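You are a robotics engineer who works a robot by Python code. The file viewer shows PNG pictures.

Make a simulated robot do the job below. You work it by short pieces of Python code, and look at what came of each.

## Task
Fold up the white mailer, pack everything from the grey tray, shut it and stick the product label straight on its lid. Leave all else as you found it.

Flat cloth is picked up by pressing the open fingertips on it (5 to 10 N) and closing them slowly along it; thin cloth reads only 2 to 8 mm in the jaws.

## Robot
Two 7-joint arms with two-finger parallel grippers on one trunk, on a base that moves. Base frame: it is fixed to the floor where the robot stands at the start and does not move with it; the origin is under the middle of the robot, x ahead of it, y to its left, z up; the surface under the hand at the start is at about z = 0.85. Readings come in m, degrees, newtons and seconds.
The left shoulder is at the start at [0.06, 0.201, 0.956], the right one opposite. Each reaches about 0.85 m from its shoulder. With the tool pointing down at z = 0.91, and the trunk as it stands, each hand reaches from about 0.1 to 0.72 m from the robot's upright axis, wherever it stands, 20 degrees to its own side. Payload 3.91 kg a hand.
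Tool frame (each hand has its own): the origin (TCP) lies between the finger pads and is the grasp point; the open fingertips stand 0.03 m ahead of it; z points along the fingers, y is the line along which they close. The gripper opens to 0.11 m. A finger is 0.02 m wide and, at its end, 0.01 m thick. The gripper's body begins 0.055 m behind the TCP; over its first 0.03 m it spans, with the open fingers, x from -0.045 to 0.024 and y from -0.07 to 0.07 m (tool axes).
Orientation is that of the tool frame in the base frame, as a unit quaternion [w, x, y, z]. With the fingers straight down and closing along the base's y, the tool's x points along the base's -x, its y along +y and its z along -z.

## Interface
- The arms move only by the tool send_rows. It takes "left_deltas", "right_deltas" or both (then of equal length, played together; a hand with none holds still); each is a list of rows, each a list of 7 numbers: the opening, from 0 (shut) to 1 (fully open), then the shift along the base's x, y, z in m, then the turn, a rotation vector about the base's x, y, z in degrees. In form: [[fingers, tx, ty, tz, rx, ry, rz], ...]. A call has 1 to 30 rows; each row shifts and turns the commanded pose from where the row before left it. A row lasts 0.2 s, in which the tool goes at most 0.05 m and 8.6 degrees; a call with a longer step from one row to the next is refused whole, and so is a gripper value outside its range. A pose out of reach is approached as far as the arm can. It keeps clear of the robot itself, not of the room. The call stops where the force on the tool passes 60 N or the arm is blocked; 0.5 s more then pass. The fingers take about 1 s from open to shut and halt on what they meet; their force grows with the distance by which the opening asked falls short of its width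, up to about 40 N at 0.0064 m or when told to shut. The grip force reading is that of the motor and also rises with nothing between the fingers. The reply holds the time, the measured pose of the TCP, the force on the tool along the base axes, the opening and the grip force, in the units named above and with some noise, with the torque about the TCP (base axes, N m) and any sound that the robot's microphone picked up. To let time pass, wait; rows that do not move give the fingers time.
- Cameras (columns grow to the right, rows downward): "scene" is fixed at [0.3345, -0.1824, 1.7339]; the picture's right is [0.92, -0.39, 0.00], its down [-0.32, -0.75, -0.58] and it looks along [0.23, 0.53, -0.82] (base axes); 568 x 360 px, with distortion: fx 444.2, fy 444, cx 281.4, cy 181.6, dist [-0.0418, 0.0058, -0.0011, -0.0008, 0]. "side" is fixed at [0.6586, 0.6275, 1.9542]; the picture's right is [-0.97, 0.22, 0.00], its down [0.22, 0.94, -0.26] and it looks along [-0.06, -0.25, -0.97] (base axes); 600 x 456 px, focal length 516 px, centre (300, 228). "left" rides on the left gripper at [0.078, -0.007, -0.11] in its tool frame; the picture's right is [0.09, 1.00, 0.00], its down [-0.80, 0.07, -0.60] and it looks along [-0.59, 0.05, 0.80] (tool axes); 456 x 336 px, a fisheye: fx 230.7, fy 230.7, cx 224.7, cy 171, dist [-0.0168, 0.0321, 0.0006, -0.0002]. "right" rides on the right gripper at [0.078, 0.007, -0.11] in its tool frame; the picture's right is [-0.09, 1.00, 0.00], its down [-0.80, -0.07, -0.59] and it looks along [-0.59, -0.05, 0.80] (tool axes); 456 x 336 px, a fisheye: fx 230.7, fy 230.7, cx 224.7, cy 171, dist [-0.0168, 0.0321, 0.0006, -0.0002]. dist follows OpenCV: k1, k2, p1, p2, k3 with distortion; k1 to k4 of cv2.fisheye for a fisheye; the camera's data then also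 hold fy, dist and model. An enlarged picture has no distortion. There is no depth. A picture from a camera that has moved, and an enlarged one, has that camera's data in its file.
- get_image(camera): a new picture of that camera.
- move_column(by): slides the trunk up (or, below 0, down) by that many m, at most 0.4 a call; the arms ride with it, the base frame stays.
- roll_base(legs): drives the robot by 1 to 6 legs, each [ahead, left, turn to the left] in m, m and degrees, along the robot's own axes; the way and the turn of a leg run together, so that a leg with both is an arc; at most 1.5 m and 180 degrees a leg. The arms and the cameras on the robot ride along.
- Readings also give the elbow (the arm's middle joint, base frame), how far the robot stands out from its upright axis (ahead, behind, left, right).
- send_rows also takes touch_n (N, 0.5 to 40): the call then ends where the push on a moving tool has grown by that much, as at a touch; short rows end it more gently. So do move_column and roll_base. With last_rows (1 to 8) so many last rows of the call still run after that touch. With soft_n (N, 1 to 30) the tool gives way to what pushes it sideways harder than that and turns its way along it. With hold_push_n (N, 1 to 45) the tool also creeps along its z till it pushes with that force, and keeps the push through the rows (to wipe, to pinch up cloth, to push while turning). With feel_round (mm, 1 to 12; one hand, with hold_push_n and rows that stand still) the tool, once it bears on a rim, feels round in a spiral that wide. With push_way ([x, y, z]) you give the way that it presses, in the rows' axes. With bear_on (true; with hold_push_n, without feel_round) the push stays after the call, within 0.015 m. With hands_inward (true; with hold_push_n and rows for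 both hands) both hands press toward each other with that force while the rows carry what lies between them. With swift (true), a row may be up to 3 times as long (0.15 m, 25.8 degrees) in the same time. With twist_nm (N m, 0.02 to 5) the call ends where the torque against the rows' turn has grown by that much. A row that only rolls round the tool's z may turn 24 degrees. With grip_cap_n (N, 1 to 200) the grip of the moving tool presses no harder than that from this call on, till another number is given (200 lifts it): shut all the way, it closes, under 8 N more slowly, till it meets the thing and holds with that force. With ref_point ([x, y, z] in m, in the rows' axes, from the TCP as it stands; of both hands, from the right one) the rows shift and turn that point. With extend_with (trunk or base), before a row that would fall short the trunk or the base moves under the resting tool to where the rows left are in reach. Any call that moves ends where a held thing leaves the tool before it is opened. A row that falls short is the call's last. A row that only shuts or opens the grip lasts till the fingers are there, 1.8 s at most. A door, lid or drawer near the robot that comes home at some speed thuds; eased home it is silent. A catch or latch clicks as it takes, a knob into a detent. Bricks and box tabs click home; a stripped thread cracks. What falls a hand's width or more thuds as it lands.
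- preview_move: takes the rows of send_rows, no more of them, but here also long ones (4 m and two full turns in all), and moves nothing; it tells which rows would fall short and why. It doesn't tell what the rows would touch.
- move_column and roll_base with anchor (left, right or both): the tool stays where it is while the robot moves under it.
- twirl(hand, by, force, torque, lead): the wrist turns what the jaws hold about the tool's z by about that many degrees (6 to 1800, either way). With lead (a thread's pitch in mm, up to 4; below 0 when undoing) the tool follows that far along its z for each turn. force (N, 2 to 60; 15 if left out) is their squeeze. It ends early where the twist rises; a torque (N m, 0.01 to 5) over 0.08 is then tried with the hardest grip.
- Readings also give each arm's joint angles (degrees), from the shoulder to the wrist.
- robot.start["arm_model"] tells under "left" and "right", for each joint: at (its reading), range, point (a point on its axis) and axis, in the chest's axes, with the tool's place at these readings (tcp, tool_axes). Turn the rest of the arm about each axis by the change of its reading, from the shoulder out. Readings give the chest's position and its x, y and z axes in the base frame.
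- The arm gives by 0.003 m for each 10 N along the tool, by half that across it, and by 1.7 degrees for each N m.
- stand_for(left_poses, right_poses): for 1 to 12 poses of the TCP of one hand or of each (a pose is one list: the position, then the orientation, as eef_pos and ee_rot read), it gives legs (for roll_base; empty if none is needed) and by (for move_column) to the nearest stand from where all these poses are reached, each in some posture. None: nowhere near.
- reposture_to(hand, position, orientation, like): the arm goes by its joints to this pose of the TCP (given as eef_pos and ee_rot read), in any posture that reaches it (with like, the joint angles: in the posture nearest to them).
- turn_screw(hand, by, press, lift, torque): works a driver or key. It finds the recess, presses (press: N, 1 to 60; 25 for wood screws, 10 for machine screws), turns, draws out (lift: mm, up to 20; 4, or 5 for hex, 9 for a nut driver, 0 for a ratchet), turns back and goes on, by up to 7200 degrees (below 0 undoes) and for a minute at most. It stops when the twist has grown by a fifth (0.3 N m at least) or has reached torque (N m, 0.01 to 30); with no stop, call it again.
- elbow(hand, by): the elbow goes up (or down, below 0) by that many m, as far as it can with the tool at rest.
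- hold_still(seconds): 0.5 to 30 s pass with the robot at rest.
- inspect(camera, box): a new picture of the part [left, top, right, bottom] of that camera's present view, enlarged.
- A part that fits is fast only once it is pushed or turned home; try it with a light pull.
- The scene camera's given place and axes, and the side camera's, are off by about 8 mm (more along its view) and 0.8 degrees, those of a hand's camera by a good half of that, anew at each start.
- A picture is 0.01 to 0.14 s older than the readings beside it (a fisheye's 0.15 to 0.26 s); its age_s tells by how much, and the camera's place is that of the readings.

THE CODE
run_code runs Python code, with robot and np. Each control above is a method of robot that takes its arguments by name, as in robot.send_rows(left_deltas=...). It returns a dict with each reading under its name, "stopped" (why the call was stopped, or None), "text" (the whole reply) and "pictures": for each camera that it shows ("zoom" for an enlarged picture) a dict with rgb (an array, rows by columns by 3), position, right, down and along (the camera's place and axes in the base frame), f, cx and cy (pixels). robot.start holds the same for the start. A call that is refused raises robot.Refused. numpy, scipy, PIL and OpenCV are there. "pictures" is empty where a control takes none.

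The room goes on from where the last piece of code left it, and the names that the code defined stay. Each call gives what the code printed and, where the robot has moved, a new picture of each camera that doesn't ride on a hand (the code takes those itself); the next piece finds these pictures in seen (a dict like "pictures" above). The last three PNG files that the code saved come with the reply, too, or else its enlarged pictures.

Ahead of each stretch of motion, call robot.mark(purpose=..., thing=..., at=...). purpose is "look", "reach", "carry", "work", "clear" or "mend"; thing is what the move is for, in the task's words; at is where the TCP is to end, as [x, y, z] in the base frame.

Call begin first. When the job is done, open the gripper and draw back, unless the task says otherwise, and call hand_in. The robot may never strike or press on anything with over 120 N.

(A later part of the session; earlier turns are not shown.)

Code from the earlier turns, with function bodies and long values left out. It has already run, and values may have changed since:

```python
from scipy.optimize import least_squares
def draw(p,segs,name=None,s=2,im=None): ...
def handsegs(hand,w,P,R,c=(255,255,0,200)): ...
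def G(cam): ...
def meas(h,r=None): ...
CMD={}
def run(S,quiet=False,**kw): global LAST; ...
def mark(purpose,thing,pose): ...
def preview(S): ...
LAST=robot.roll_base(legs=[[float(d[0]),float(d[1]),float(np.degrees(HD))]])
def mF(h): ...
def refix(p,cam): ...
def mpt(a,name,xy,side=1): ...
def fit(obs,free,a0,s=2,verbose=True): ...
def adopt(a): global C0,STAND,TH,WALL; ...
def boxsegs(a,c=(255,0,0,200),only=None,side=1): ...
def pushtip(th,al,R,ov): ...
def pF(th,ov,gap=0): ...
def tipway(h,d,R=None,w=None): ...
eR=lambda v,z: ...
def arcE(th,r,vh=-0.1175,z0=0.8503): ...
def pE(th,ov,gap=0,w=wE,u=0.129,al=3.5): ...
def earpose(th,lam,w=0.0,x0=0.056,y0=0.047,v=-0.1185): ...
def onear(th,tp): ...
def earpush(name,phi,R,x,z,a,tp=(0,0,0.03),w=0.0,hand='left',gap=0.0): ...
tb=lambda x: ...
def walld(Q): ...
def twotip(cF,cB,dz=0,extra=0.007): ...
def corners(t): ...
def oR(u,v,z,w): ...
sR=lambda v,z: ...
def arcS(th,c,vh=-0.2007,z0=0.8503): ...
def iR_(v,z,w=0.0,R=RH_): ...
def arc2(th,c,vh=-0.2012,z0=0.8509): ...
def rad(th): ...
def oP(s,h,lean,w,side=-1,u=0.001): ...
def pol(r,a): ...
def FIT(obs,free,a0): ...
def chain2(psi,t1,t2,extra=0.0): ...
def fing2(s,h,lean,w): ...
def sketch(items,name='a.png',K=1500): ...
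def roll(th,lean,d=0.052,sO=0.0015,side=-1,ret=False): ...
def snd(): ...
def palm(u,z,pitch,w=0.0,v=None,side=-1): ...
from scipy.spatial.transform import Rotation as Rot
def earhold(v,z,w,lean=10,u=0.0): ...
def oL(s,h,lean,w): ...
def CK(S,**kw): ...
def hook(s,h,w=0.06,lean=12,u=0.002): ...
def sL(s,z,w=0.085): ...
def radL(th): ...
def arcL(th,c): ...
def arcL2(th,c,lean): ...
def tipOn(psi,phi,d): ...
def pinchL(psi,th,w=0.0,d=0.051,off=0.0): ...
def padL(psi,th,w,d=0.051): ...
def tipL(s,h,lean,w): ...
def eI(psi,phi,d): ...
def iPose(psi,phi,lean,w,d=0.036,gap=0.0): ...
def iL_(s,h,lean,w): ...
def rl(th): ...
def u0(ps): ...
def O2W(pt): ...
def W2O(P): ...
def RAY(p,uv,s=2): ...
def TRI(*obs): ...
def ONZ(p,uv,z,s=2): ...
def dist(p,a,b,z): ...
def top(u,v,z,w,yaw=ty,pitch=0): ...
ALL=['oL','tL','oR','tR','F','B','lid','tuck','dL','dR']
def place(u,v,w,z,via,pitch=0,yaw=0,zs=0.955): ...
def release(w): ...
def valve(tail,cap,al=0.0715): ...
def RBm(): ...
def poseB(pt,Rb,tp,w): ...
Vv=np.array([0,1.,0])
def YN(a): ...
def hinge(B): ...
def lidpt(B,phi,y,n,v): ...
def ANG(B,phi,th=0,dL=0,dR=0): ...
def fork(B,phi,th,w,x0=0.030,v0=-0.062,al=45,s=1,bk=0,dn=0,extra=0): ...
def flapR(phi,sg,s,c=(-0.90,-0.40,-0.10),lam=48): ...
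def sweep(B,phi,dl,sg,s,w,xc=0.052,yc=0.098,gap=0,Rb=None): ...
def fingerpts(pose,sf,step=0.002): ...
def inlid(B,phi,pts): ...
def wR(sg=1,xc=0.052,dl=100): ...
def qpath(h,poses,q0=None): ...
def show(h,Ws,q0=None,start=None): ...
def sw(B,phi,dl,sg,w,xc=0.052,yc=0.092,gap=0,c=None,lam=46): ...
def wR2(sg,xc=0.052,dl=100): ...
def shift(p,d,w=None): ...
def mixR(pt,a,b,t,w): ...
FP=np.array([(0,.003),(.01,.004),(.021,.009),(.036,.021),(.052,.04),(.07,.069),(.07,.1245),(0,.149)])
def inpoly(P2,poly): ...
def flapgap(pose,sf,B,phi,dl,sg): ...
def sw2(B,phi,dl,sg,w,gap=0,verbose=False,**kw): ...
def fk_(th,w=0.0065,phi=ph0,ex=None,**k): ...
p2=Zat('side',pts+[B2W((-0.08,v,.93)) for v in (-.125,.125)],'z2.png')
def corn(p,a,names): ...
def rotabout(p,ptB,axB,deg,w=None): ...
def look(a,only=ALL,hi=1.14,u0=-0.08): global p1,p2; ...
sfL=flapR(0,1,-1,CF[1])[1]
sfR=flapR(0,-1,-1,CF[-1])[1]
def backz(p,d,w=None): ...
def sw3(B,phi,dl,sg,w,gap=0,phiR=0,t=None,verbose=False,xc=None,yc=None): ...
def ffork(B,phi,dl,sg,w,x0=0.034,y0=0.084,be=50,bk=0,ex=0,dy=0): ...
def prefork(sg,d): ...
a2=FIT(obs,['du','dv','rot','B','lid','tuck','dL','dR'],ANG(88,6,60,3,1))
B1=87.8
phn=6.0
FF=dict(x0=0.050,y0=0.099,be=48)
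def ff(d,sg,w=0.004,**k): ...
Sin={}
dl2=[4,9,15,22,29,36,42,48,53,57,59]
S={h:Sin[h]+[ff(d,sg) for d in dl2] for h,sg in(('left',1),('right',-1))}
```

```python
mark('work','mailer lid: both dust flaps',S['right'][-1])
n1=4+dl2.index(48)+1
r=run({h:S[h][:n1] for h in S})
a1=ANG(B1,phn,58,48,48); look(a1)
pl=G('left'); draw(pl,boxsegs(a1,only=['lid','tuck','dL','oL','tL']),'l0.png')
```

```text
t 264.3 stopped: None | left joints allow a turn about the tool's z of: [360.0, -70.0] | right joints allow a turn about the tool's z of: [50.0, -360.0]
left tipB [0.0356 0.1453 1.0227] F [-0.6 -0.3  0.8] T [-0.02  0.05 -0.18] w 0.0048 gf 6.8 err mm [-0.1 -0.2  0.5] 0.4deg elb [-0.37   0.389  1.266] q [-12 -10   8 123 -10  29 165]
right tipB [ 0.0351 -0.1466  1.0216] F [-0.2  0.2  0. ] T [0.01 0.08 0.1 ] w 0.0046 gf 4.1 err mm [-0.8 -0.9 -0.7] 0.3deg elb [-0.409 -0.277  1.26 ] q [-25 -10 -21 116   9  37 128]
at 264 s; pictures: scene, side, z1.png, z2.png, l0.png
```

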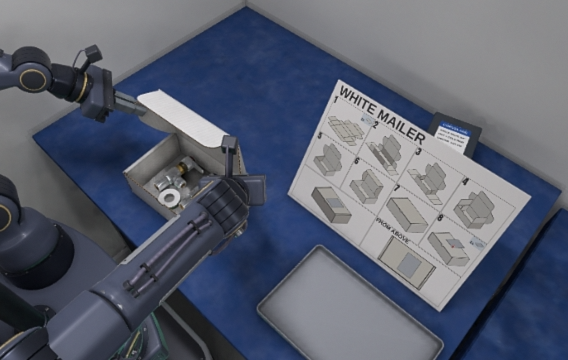

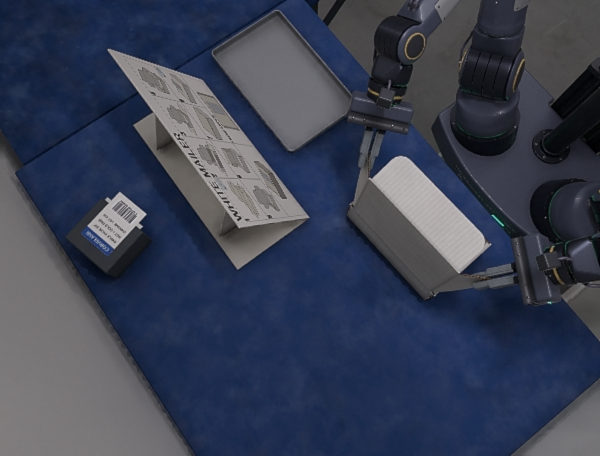

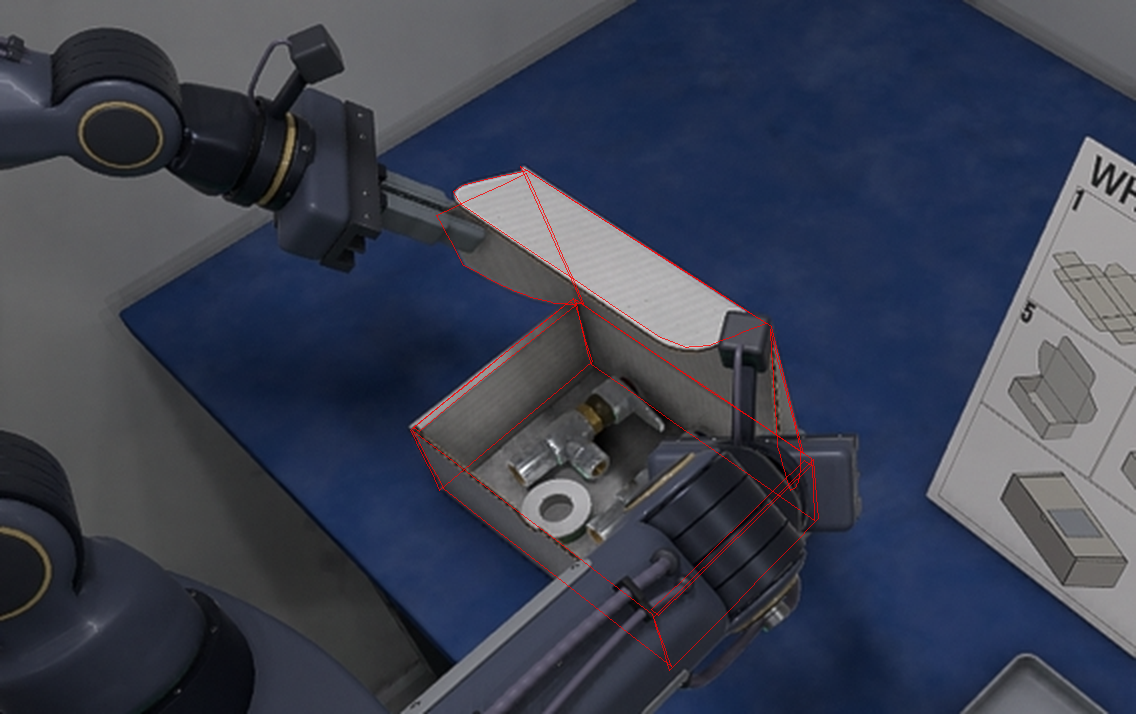

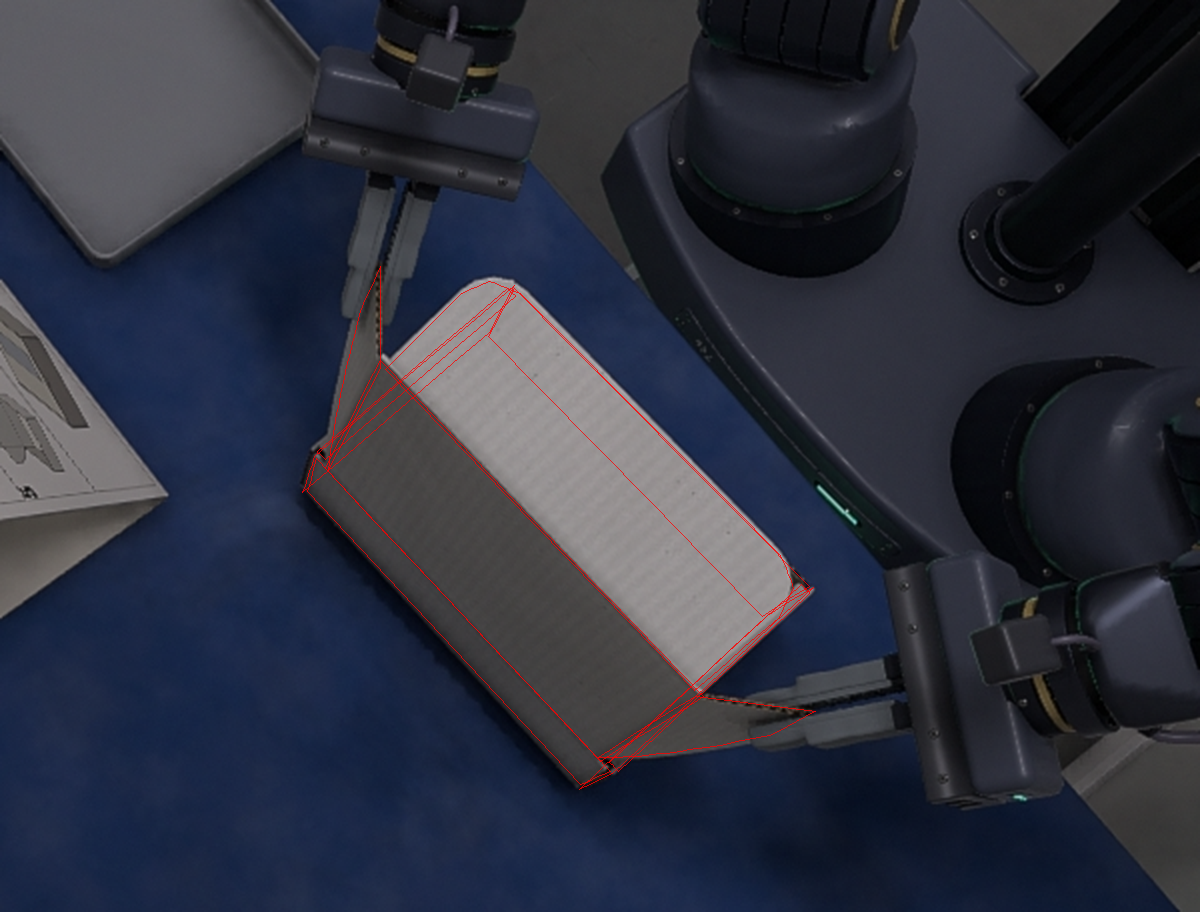

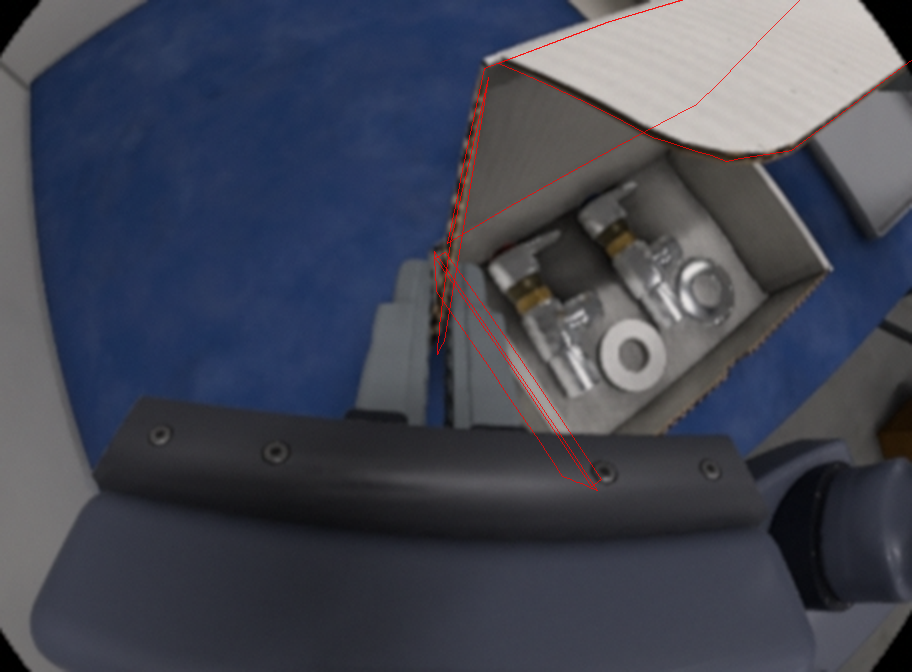

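```python
XK,YK=0.0435,0.1045
def pon(B,phi,dl,psi,sg,w,phiR=None,be=48,x=None,y=None,gap=0):
    phiR=phi if phiR is None else phiR
    Y,N=YN(phi); O=sg*Vv; d=np.radians(dl); f=O*np.cos(d)+N*np.sin(d); m=-N*np.cos(d)+O*np.sin(d)
    pt=lidpt(B,phi,YK if y is None else y,0,sg*0.111)+(XK if x is None else x)*f+(0.0008+gap)*m
    Y,N=YN(phiR); d=np.radians(psi); f=O*np.cos(d)+N*np.sin(d); m=-N*np.cos(d)+O*np.sin(d); b=np.radians(be)
    z=-(f*np.cos(b)+Y*np.sin(b)); xx=-f*np.sin(b)+Y*np.cos(b); yy=np.cross(z,xx); so=np.sign(yy@m)
    return poseB(pt,np.stack([xx,yy,z],1),(0.01,so*w/2,0.03),w)
seq=[(64,63,0.007),(69,60,0.014),(75,54,0.023),(81,46,0.032),(86,38,0.039),(90,30,0.044),(94,22,0.046),(96,16,0.046),(97,13,0.046)]
S2={h:S[h][n1:]+[pon(B1,phn,d,ps,sg,w) for d,ps,w in seq] for h,sg in(('left',1),('right',-1))}
dd=dl2[n1-4:]+[s[0] for s in seq]
print(CK(S2,ang=lambda i:ANG(B1,phn,58,dd[i],dd[i]),skip=('dL','dR')))
for i,p in enumerate(S2['left']):
    g1=flapgap(p,1,B1,phn,dd[i],1); g2=flapgap(p,-1,B1,phn,dd[i],1)
    Y,N=YN(phn); d=np.radians(dd[i]); m=-N*np.cos(d)+Vv*np.sin(d); f=Vv*np.cos(d)+N*np.sin(d)
    q=fingerpts(p,sfL)-lidpt(B1,phn,0,0,0.111); P2=np.stack([q@f,q@Y],1); k=inpoly(P2,FP)
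    print(dd[i],tb(p),'outer gap',round((g1 if sfL<0 else g2)[0],4),np.round((g1 if sfL<0 else g2)[1],3),'inner gap',round(-(q@m)[k].max()-0.0014,4) if k.any() else None)
print(preview(S2))
```

```text
12 rows {'left -ikerr': (-0.0001, 11), 'left jmargin': (1.0, (0, 7)), 'left wall': (0.077, 11), 'left stand': (0.3404, 11), 'left table': (0.1589, 11), 'right -ikerr': (-0.0001, 3), 'right jmargin': (16.9457, (3, 7)), 'right wall': (0.5666, 7), 'right stand': (0.1799, 0), 'right table': (0.1589, 11), 'hand-hand': (0.1693, 7), 'arm-arm': (0.2927, 1)}
{'left': array([  6,  -3,  17, 114,  23,  51, 102]), 'right': array([-32,   1, -35, 105,  26,  66,  83])}
53 [0.033  0.1423 1.022 ] outer gap 0.0006 [0.07  0.112] inner gap -0.0016
57 [0.0309 0.1395 1.0218] outer gap 0.0006 [0.07  0.112] inner gap -0.0016
59 [0.0299 0.1381 1.0217] outer gap 0.0006 [0.07  0.112] inner gap -0.0016
64 [0.0251 0.131  1.0212] outer gap -0.0006 [0.043 0.105] inner gap 0.0043
69 [0.0218 0.125  1.0209] outer gap -0.0006 [0.044 0.104] inner gap 0.0078
75 [0.0175 0.1181 1.0204] outer gap -0.0006 [0.044 0.105] inner gap 0.0123
81 [0.0128 0.1122 1.0199] outer gap -0.0006 [0.043 0.105] inner gap 0.0184
86 [0.0088 0.1087 1.0195] outer gap -0.0006 [0.043 0.104] inner gap None
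90 [0.0058 0.1072 1.0192] outer gap -0.0006 [0.043 0.105] inner gap None
94 [0.0046 0.107  1.0191] outer gap -0.0006 [0.043 0.105] inner gap None
96 [0.0046 0.1081 1.0191] outer gap -0.0006 [0.044 0.105] inner gap None
97 [0.0048 0.1086 1.0191] outer gap -0.0006 [0.043 0.105] inner gap None
preview: every row is in reach
None
at 264 s; pictures: scene, side
```

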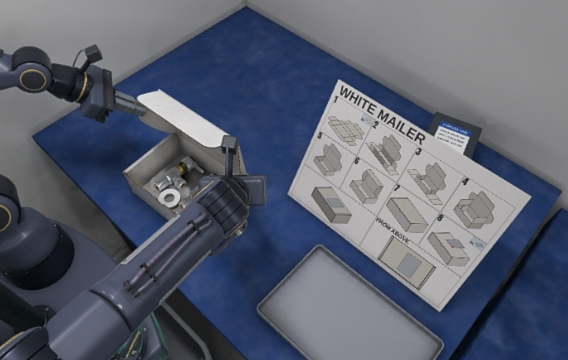

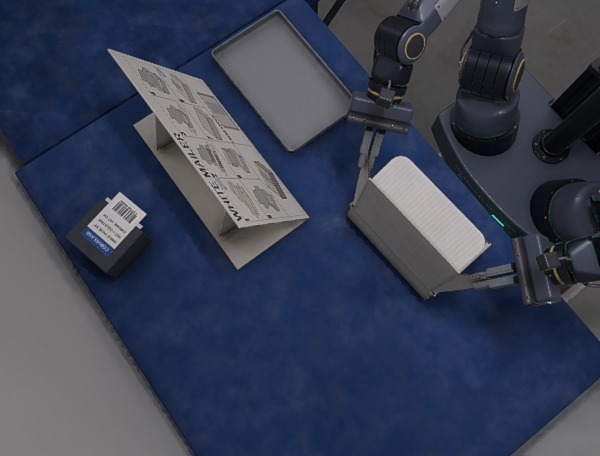

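```python
r=run({h:S2[h][:7] for h in S2})
a1=ANG(B1,phn,58,81,81); look(a1)
pl=G('left'); draw(pl,boxsegs(a1,only=['lid','tuck','dL','oL','tL']),'l0.png')
```

```text
t 266.4 stopped: None | left joints allow a turn about the tool's z of: [350.0, -70.0] | right joints allow a turn about the tool's z of: [50.0, -360.0]
left tipB [0.0134 0.1108 1.0211] F [0.7 3.2 0. ] T [ 0.05 -0.01  0.1 ] w 0.0323 gf 0.9 err mm [ 0.5 -1.7  1.3] 0.5deg elb [-0.387  0.346  1.277] q [ 22 -14  40 124  10  29 146]
right tipB [ 0.0126 -0.1152  1.0201] F [ 0.4 -2.1  0. ] T [-0.03 -0.02 -0.09] w 0.0321 gf 1.3 err mm [-0.3 -2.7  0.1] 0.5deg elb [-0.415 -0.284  1.26 ] q [-28 -12 -19 119   9  38 126]
at 266 s; pictures: scene, side, z1.png, z2.png, l0.png
```

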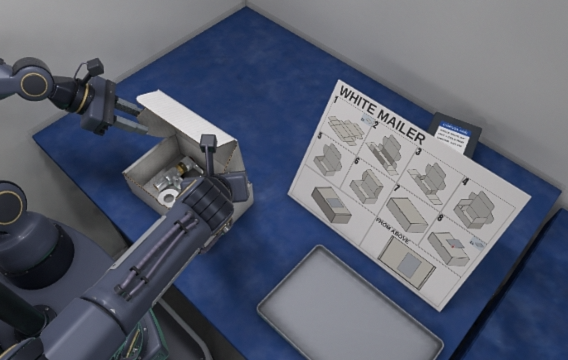

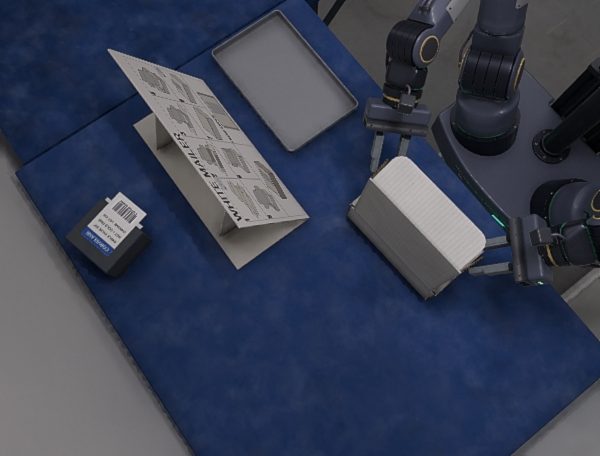

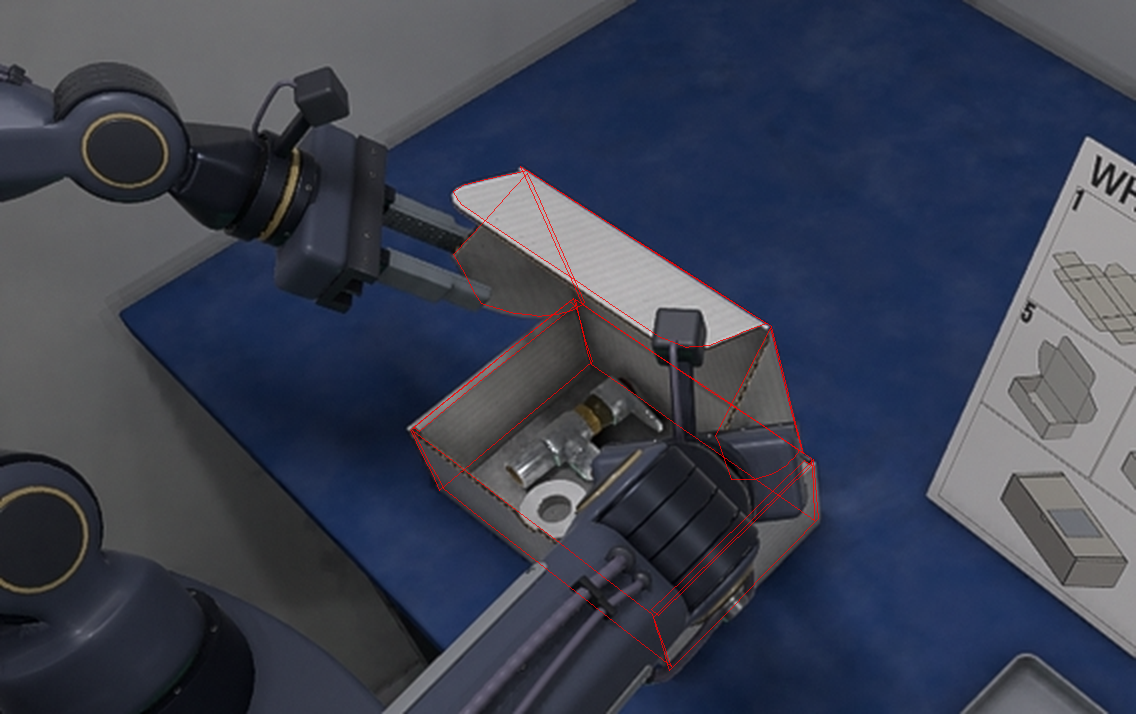

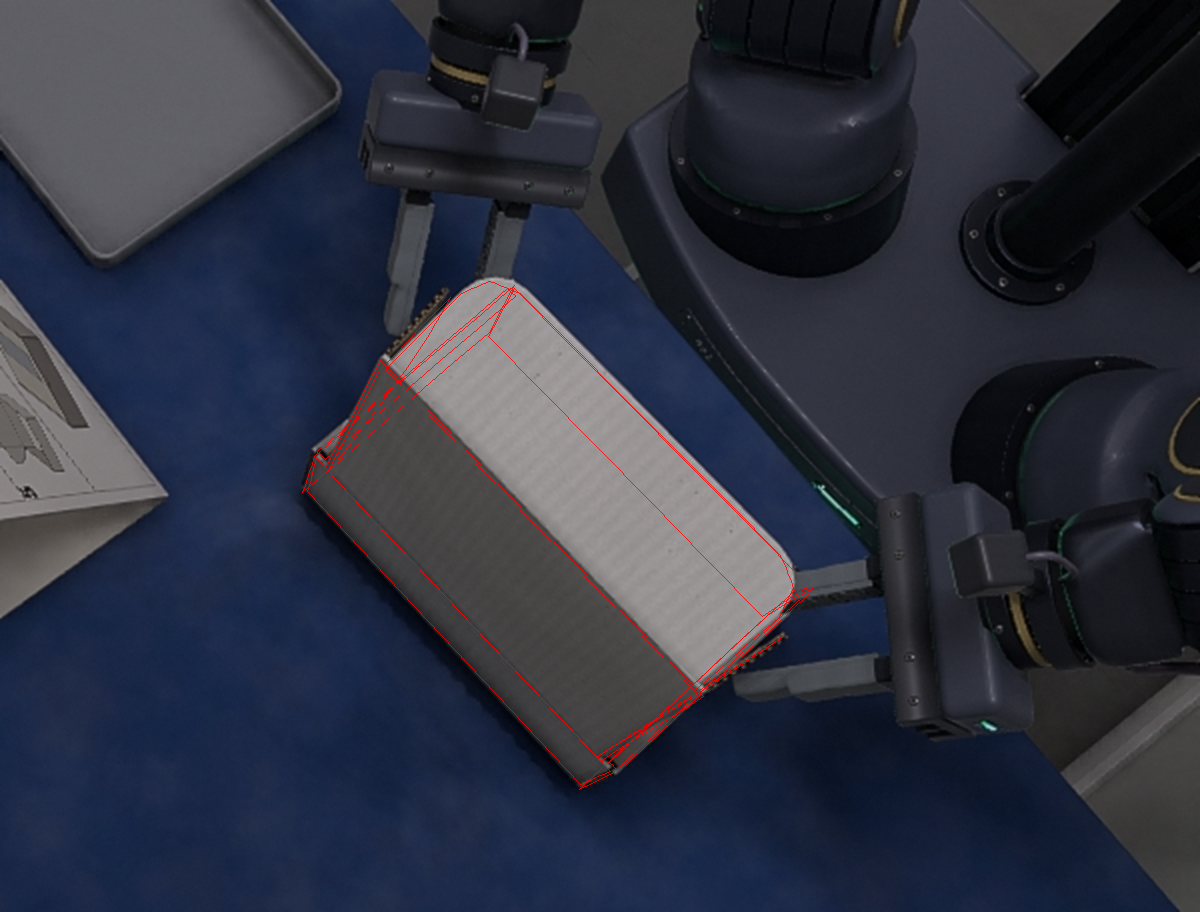

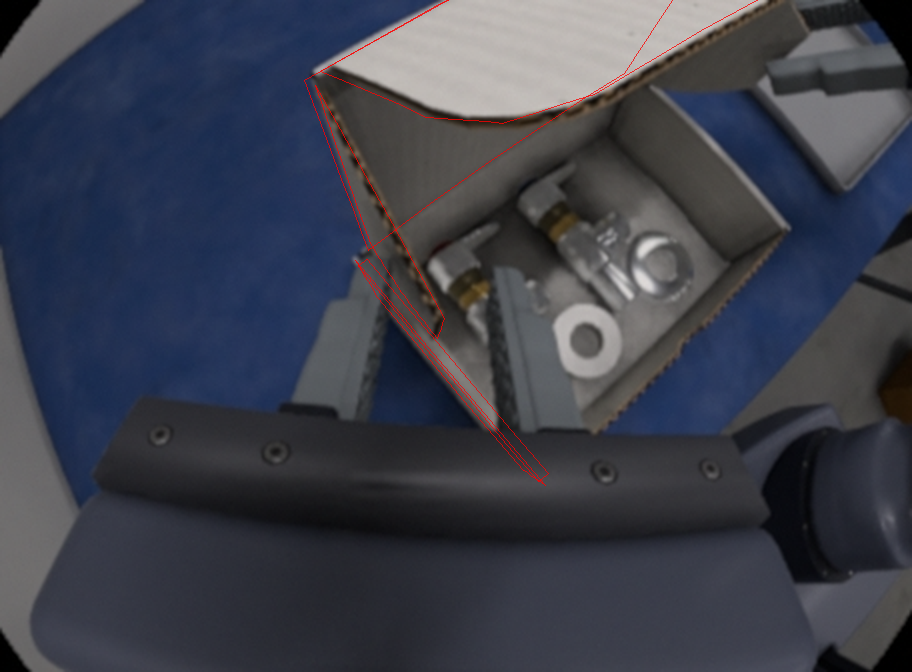

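```python
OFF={'left':np.array([0,0.0008,-0.001]),'right':np.array([0,0.0025,-0.0005])}
r=run({h:[shift(p,OFF[h]) for p in S2[h][7:]] for h in S2})
a1=ANG(B1,phn,58,97,97); look(a1)
pl=G('left'); pr=G('right')
im1=draw(pl,boxsegs(a1,only=['lid','dL','oL','tL']),'l0.png'); im2=draw(pr,boxsegs(a1,only=['lid','dR','oR','tR']),'r0.png')
```

```text
t 267.8 stopped: None | left joints allow a turn about the tool's z of: [270.0, -70.0] | right joints allow a turn about the tool's z of: [90.0, -250.0]
left tipB [0.0048 0.1099 1.0194] F [-1.5  1.5 -0.1] T [0.01 0.03 0.04] w 0.0461 gf 0.1 err mm [-0.   0.5  1.3] 0.3deg elb [-0.33   0.371  1.276] q [ 12  -3  22 114  23  51 101]
right tipB [ 0.0055 -0.107   1.0184] F [-0.  -1.3  0.2] T [-0.02 -0.02  0.  ] w 0.0459 gf 0.3 err mm [ 0.6 -1.  -0.3] 0.5deg elb [-0.352 -0.258  1.274] q [-30   1 -32 106  26  65  83]
at 268 s; pictures: scene, side, z2.png, l0.png, r0.png
```

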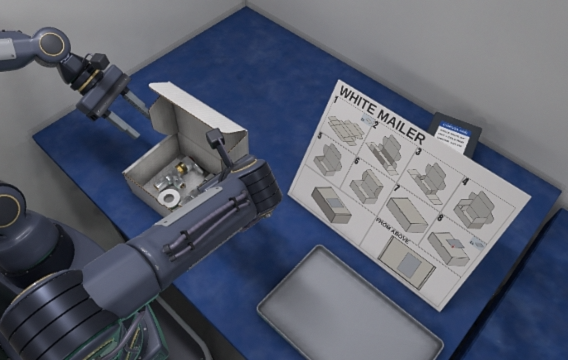

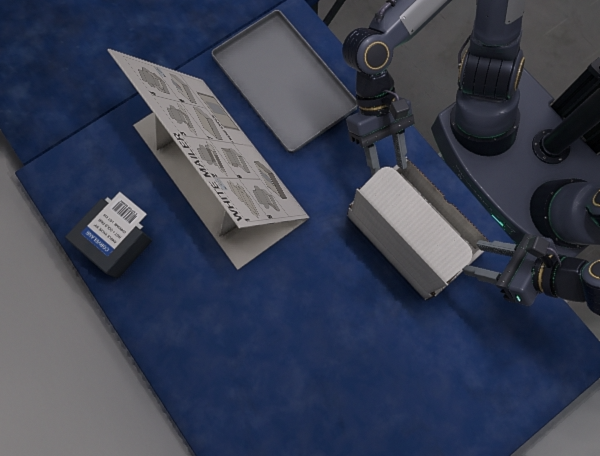

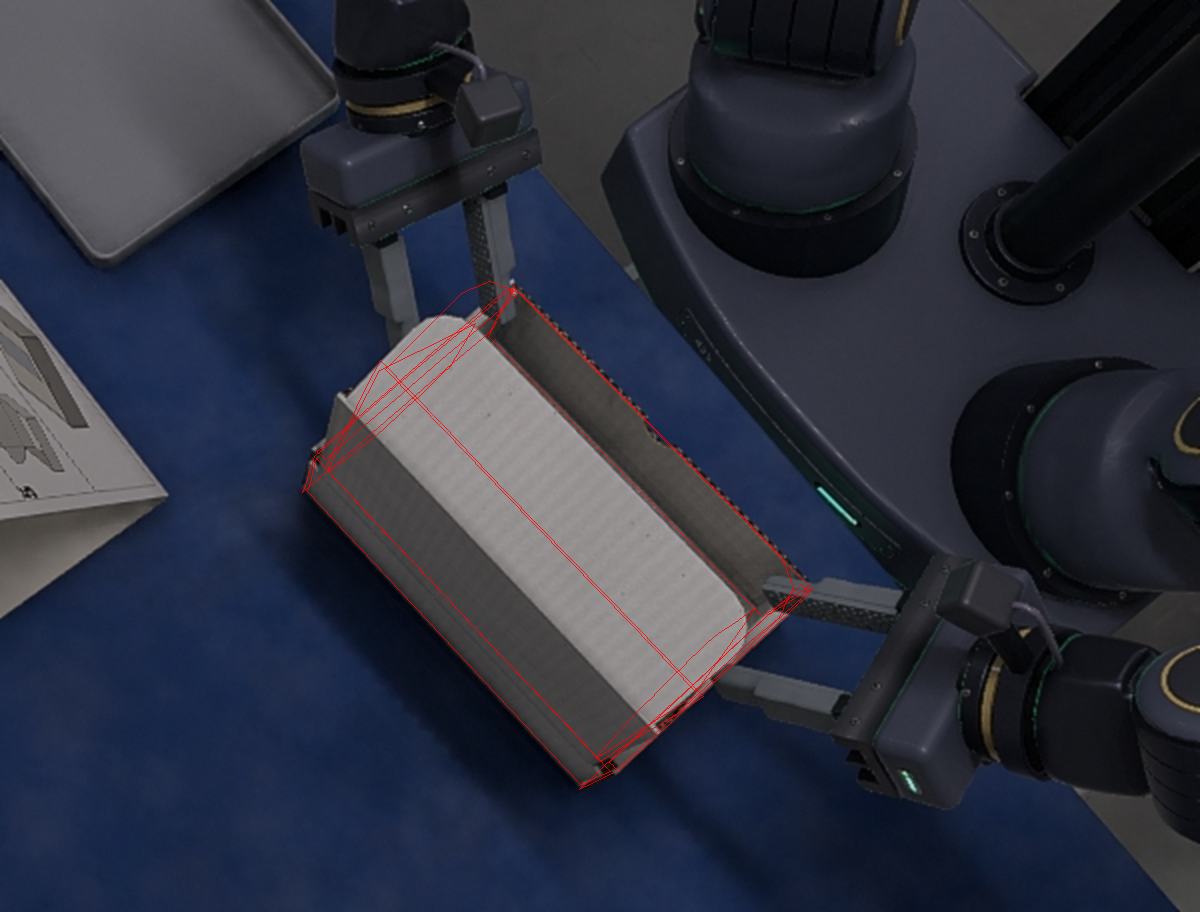

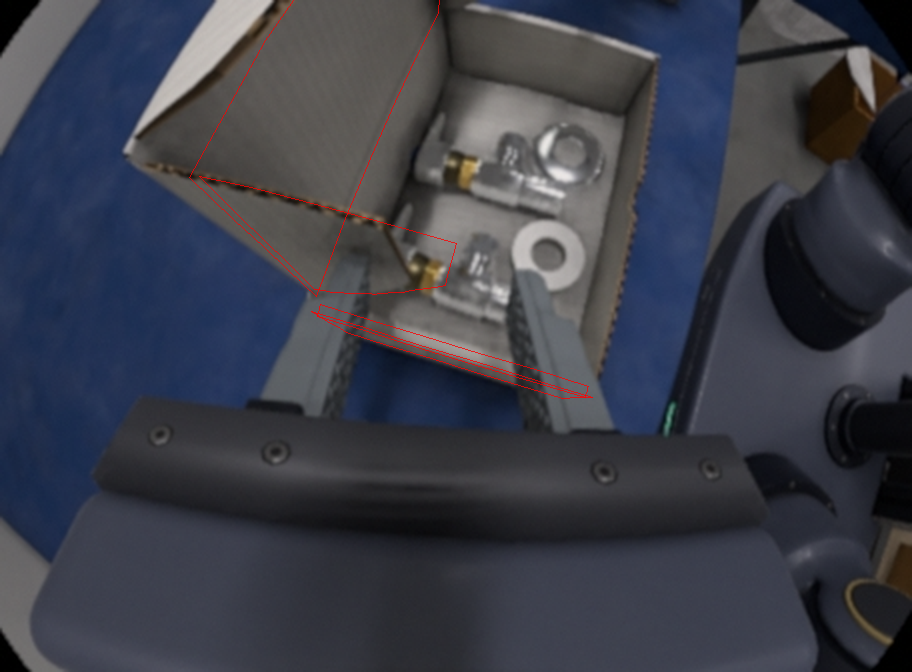

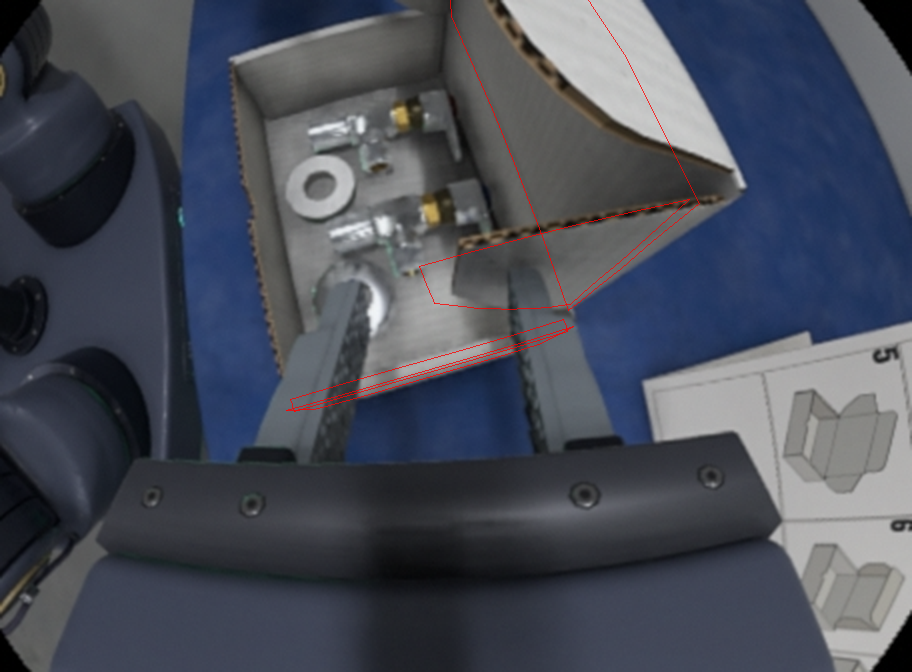

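```python
obs=[(p2,(513,283),'oR',(0.078,-0.0803)),(p2,(340,394),'lid',(0.1548,-0.1125)),(p2,(655,731),'lid',(0.1548,0.1125)),(p2,(304,490),'B',(0,-0.1202)),(p2,(581,788),'B',(0,0.1202)),(p2,(746,628),'tuck',(0.066,0.102)),
(pl,(131,152),'lid',(0.1548,0.1125)),(pl,(384,220),'dL',(0.07,-0.1245)),(pl,(411,279),'dL',(0.07,-0.069)),(pl,(657,57),'oR',(0.078,-0.0803)),(pl,(141,166),'dL',(0,-0.149)),
(pr,(741,185),'lid',(0.1548,-0.1125)),(pr,(460,238),'dR',(0.07,0.1245)),(pr,(452,290),'dR',(0.07,0.069)),(pr,(231,58),'oL',(0.078,0.0803)),(pr,(728,196),'dR',(0,0.149))]
a2=FIT(obs,['du','dv','rot','B','lid','tuck','dL','dR'],ANG(87,0,58,97,97))
draw(p2,boxsegs(a2,only=ALL),'z2.png'); draw(pl,boxsegs(a2,only=ALL)+handsegs('left',LAST['left_gripper_width'],*meas('left')[:2])[:72],'l0.png'); draw(pr,boxsegs(a2,only=ALL),'r0.png')
B2=a2['B']; ph2=a2['lid']+B2-90
for h,sg,sf in (('left',1,sfL),('right',-1,sfR)):
    m_=meas(h); pose=(m_[0],m_[1],LAST[h+'_gripper_width'])
    print(h,flapgap(pose,-sf,B2,ph2,a2['dL' if sg>0 else 'dR'],sg)[:2])
```

```text
{'du': 1.7, 'dv': -0.01, 'rot': -0.95, 'B': 93.4, 'lid': -8.24, 'tuck': 50.2, 'dL': 93.79, 'dR': 97.34} res mm [2.9 5.6 4.5 1.7 3.6 2.2 2.7 0.5 3.3 3.4 1.5 6.1 5.  1.1 2.2 5.4]
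left (np.float64(-0.0007923093990855174), array([0.0546, 0.0955]))
right (np.float64(-0.0004994901854434786), array([0.0543, 0.0948]))
at 268 s; pictures: z2.png, l0.png, r0.png
```

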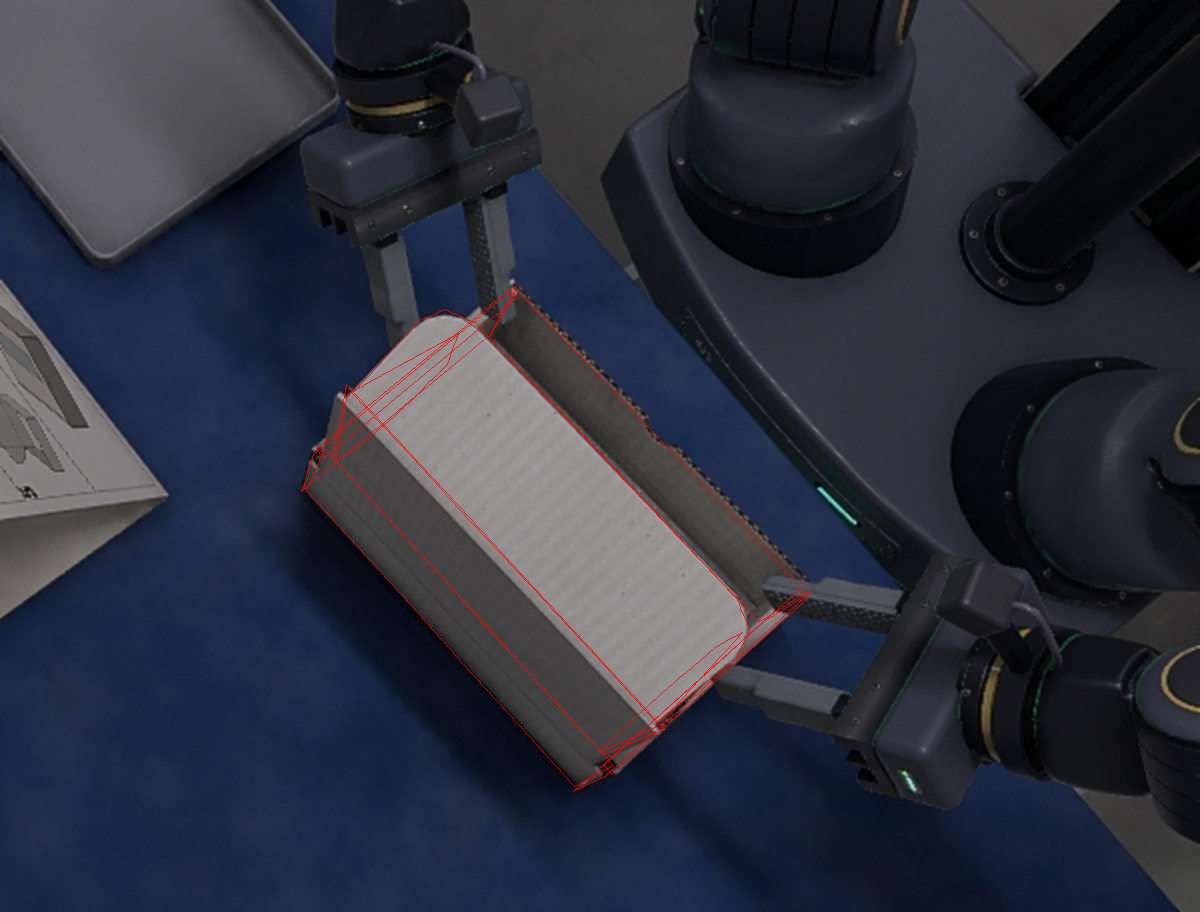

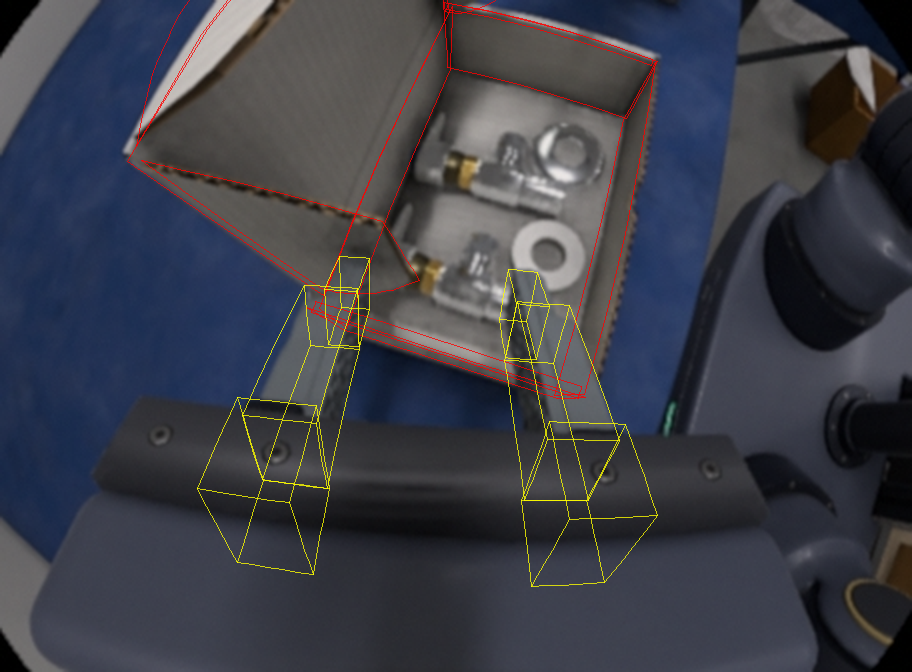

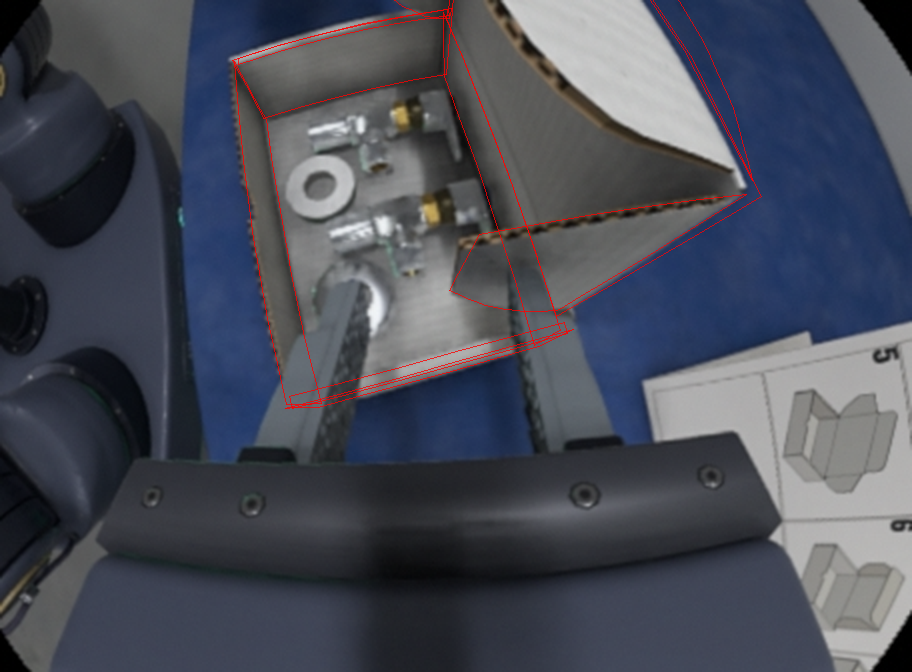

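```python
obs2=[o for o in obs if o[2] in('lid','dL','dR')]
a3=FIT(obs2,['lid','dL','dR'],ANG(86,-3,58,97,97))
TIPC=np.array([(x,y,z) for x in(-.0095,.0095) for y in(0,0.0095) for z in(0.0295,0.012)])
def frsolve(B,phi,dl,sg,yR,vR,xF,yF,out=0.72):
    Y,N=YN(phi); O=sg*Vv; d=np.radians(dl); f=O*np.cos(d)+N*np.sin(d); m=-N*np.cos(d)+O*np.sin(d)
    R0,sf=flapR(phi*0.6,sg,-1,(-0.9,-0.33,0.25),46); H=hinge(B); Cr=H+0.111*O
    def res(x):
        R=Rot.from_rotvec(x[:3]).as_matrix()@R0; P=x[3:6]; w=x[6]
        pf=(TIPC+[0,w/2,0])*[1,sf,1]@R.T+P; prr=(TIPC+[0,w/2,0])*[1,-sf,1]@R.T+P
        cf=R@np.array([0,sf*(w/2+0.005),0.03])+P; cr_=R@np.array([0,-sf*(w/2+0.005),0.03])+P
        return np.array([((pf-Cr)@m).min()-0.0014,(cf-Cr)@f-xF,(cf-Cr)@Y-yF,((prr-H)@N).max()+0.0014,(cr_-H)@Y-yR,(cr_-H)@O-vR,0.1*(-R[:,2]@O-out)])*1000
    x0=np.r_[0,0,0,lidpt(B,phi,0.12,0.02,sg*0.12),0.05]
    s=least_squares(res,x0,x_scale=[1,1,1,.1,.1,.1,.1]); x=s.x
    return poseB(x[3:6],Rot.from_rotvec(x[:3]).as_matrix()@R0,(0,0,0),x[6])
def tilt(phi,sg,dl=97):
    t=np.clip((phi-4)/48,0,1.2)
    return frsolve(np.interp(phi,[4,15],[87.5,90]),phi,dl,sg,0.120-0.012*t,0.092,0.048-0.006*t,0.096+0.008*t)
for sg,h in((1,'left'),(-1,'right')):
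    Ws=[('phi%d'%p,tilt(p,sg)) for p in (4,20,36,52)]
    for n_,p in Ws: print(n_,tb(p),round(p[2],4),'b',np.round(RBm().T@-p[1][:,2],2),'c',np.round(RBm().T@p[1][:,1],2))
    show(h,Ws)
```

```text
{'lid': 2.68, 'dL': 94.94, 'dR': 97.72} res mm [5.  7.8 3.9 2.2 2.  1.  5.7 6.5 3.9 6.2]
phi4 [0.0559 0.1028 1.0352] 0.0575 b [-0.07  0.72  0.69] c [-0.85  0.32 -0.42]
phi20 [0.025  0.1029 1.0235] 0.0532 b [-0.17  0.72  0.67] c [-0.75  0.35 -0.56]
phi36 [0.0021 0.1031 1.0048] 0.0495 b [-0.27  0.72  0.64] c [-0.63  0.37 -0.68]
phi52 [-0.015   0.1032  0.9808] 0.0463 b [-0.34  0.72  0.6 ] c [-0.51  0.4  -0.76]
  phi4 [13 11 23 97 22 63 64] 0.0001 elb [-0.25  0.38  1.26]
  phi20 [ 15   3  24 109  28  54  50] 0.0 elb [-0.3   0.38  1.27]
  phi36 [ 16  -4  23 120  36  45  34] 0.0 elb [-0.33  0.37  1.28]
  phi52 [ 15  -7  20 130  46  38  15] 0.0 elb [-0.35  0.37  1.28]
phi4 [ 0.0559 -0.1028  1.0352] 0.0575 b [-0.07 -0.72  0.69] c [0.85 0.32 0.42]
phi20 [ 0.025  -0.1029  1.0235] 0.0532 b [-0.17 -0.72  0.67] c [0.75 0.35 0.56]
phi36 [ 0.0021 -0.1031  1.0048] 0.0495 b [-0.27 -0.72  0.64] c [0.63 0.37 0.68]
phi52 [-0.015  -0.1032  0.9808] 0.0463 b [-0.34 -0.72  0.6 ] c [0.51 0.4  0.76]
  phi4 [-21  17 -30  87  35  83  43] 0.0001 elb [-0.26 -0.23  1.27]
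  phi20 [-23   8 -29 100  33  72  32] 0.0 elb [-0.31 -0.25  1.28]
  phi36 [-22   1 -29 110  34  63  20] 0.0 elb [-0.35 -0.26  1.28]
  phi52 [-21  -2 -31 120  39  55   5] 0.0 elb [-0.37 -0.26  1.27]
at 268 s; pictures: none, as the robot has not moved
```

```python
a1=ANG(85.5,-4,58,95,97); look(a1)
pl=G('left'); draw(pl,boxsegs(a1,only=ALL),'l0.png')
```

```text
at 268 s; pictures: z1.png, z2.png, l0.png
```

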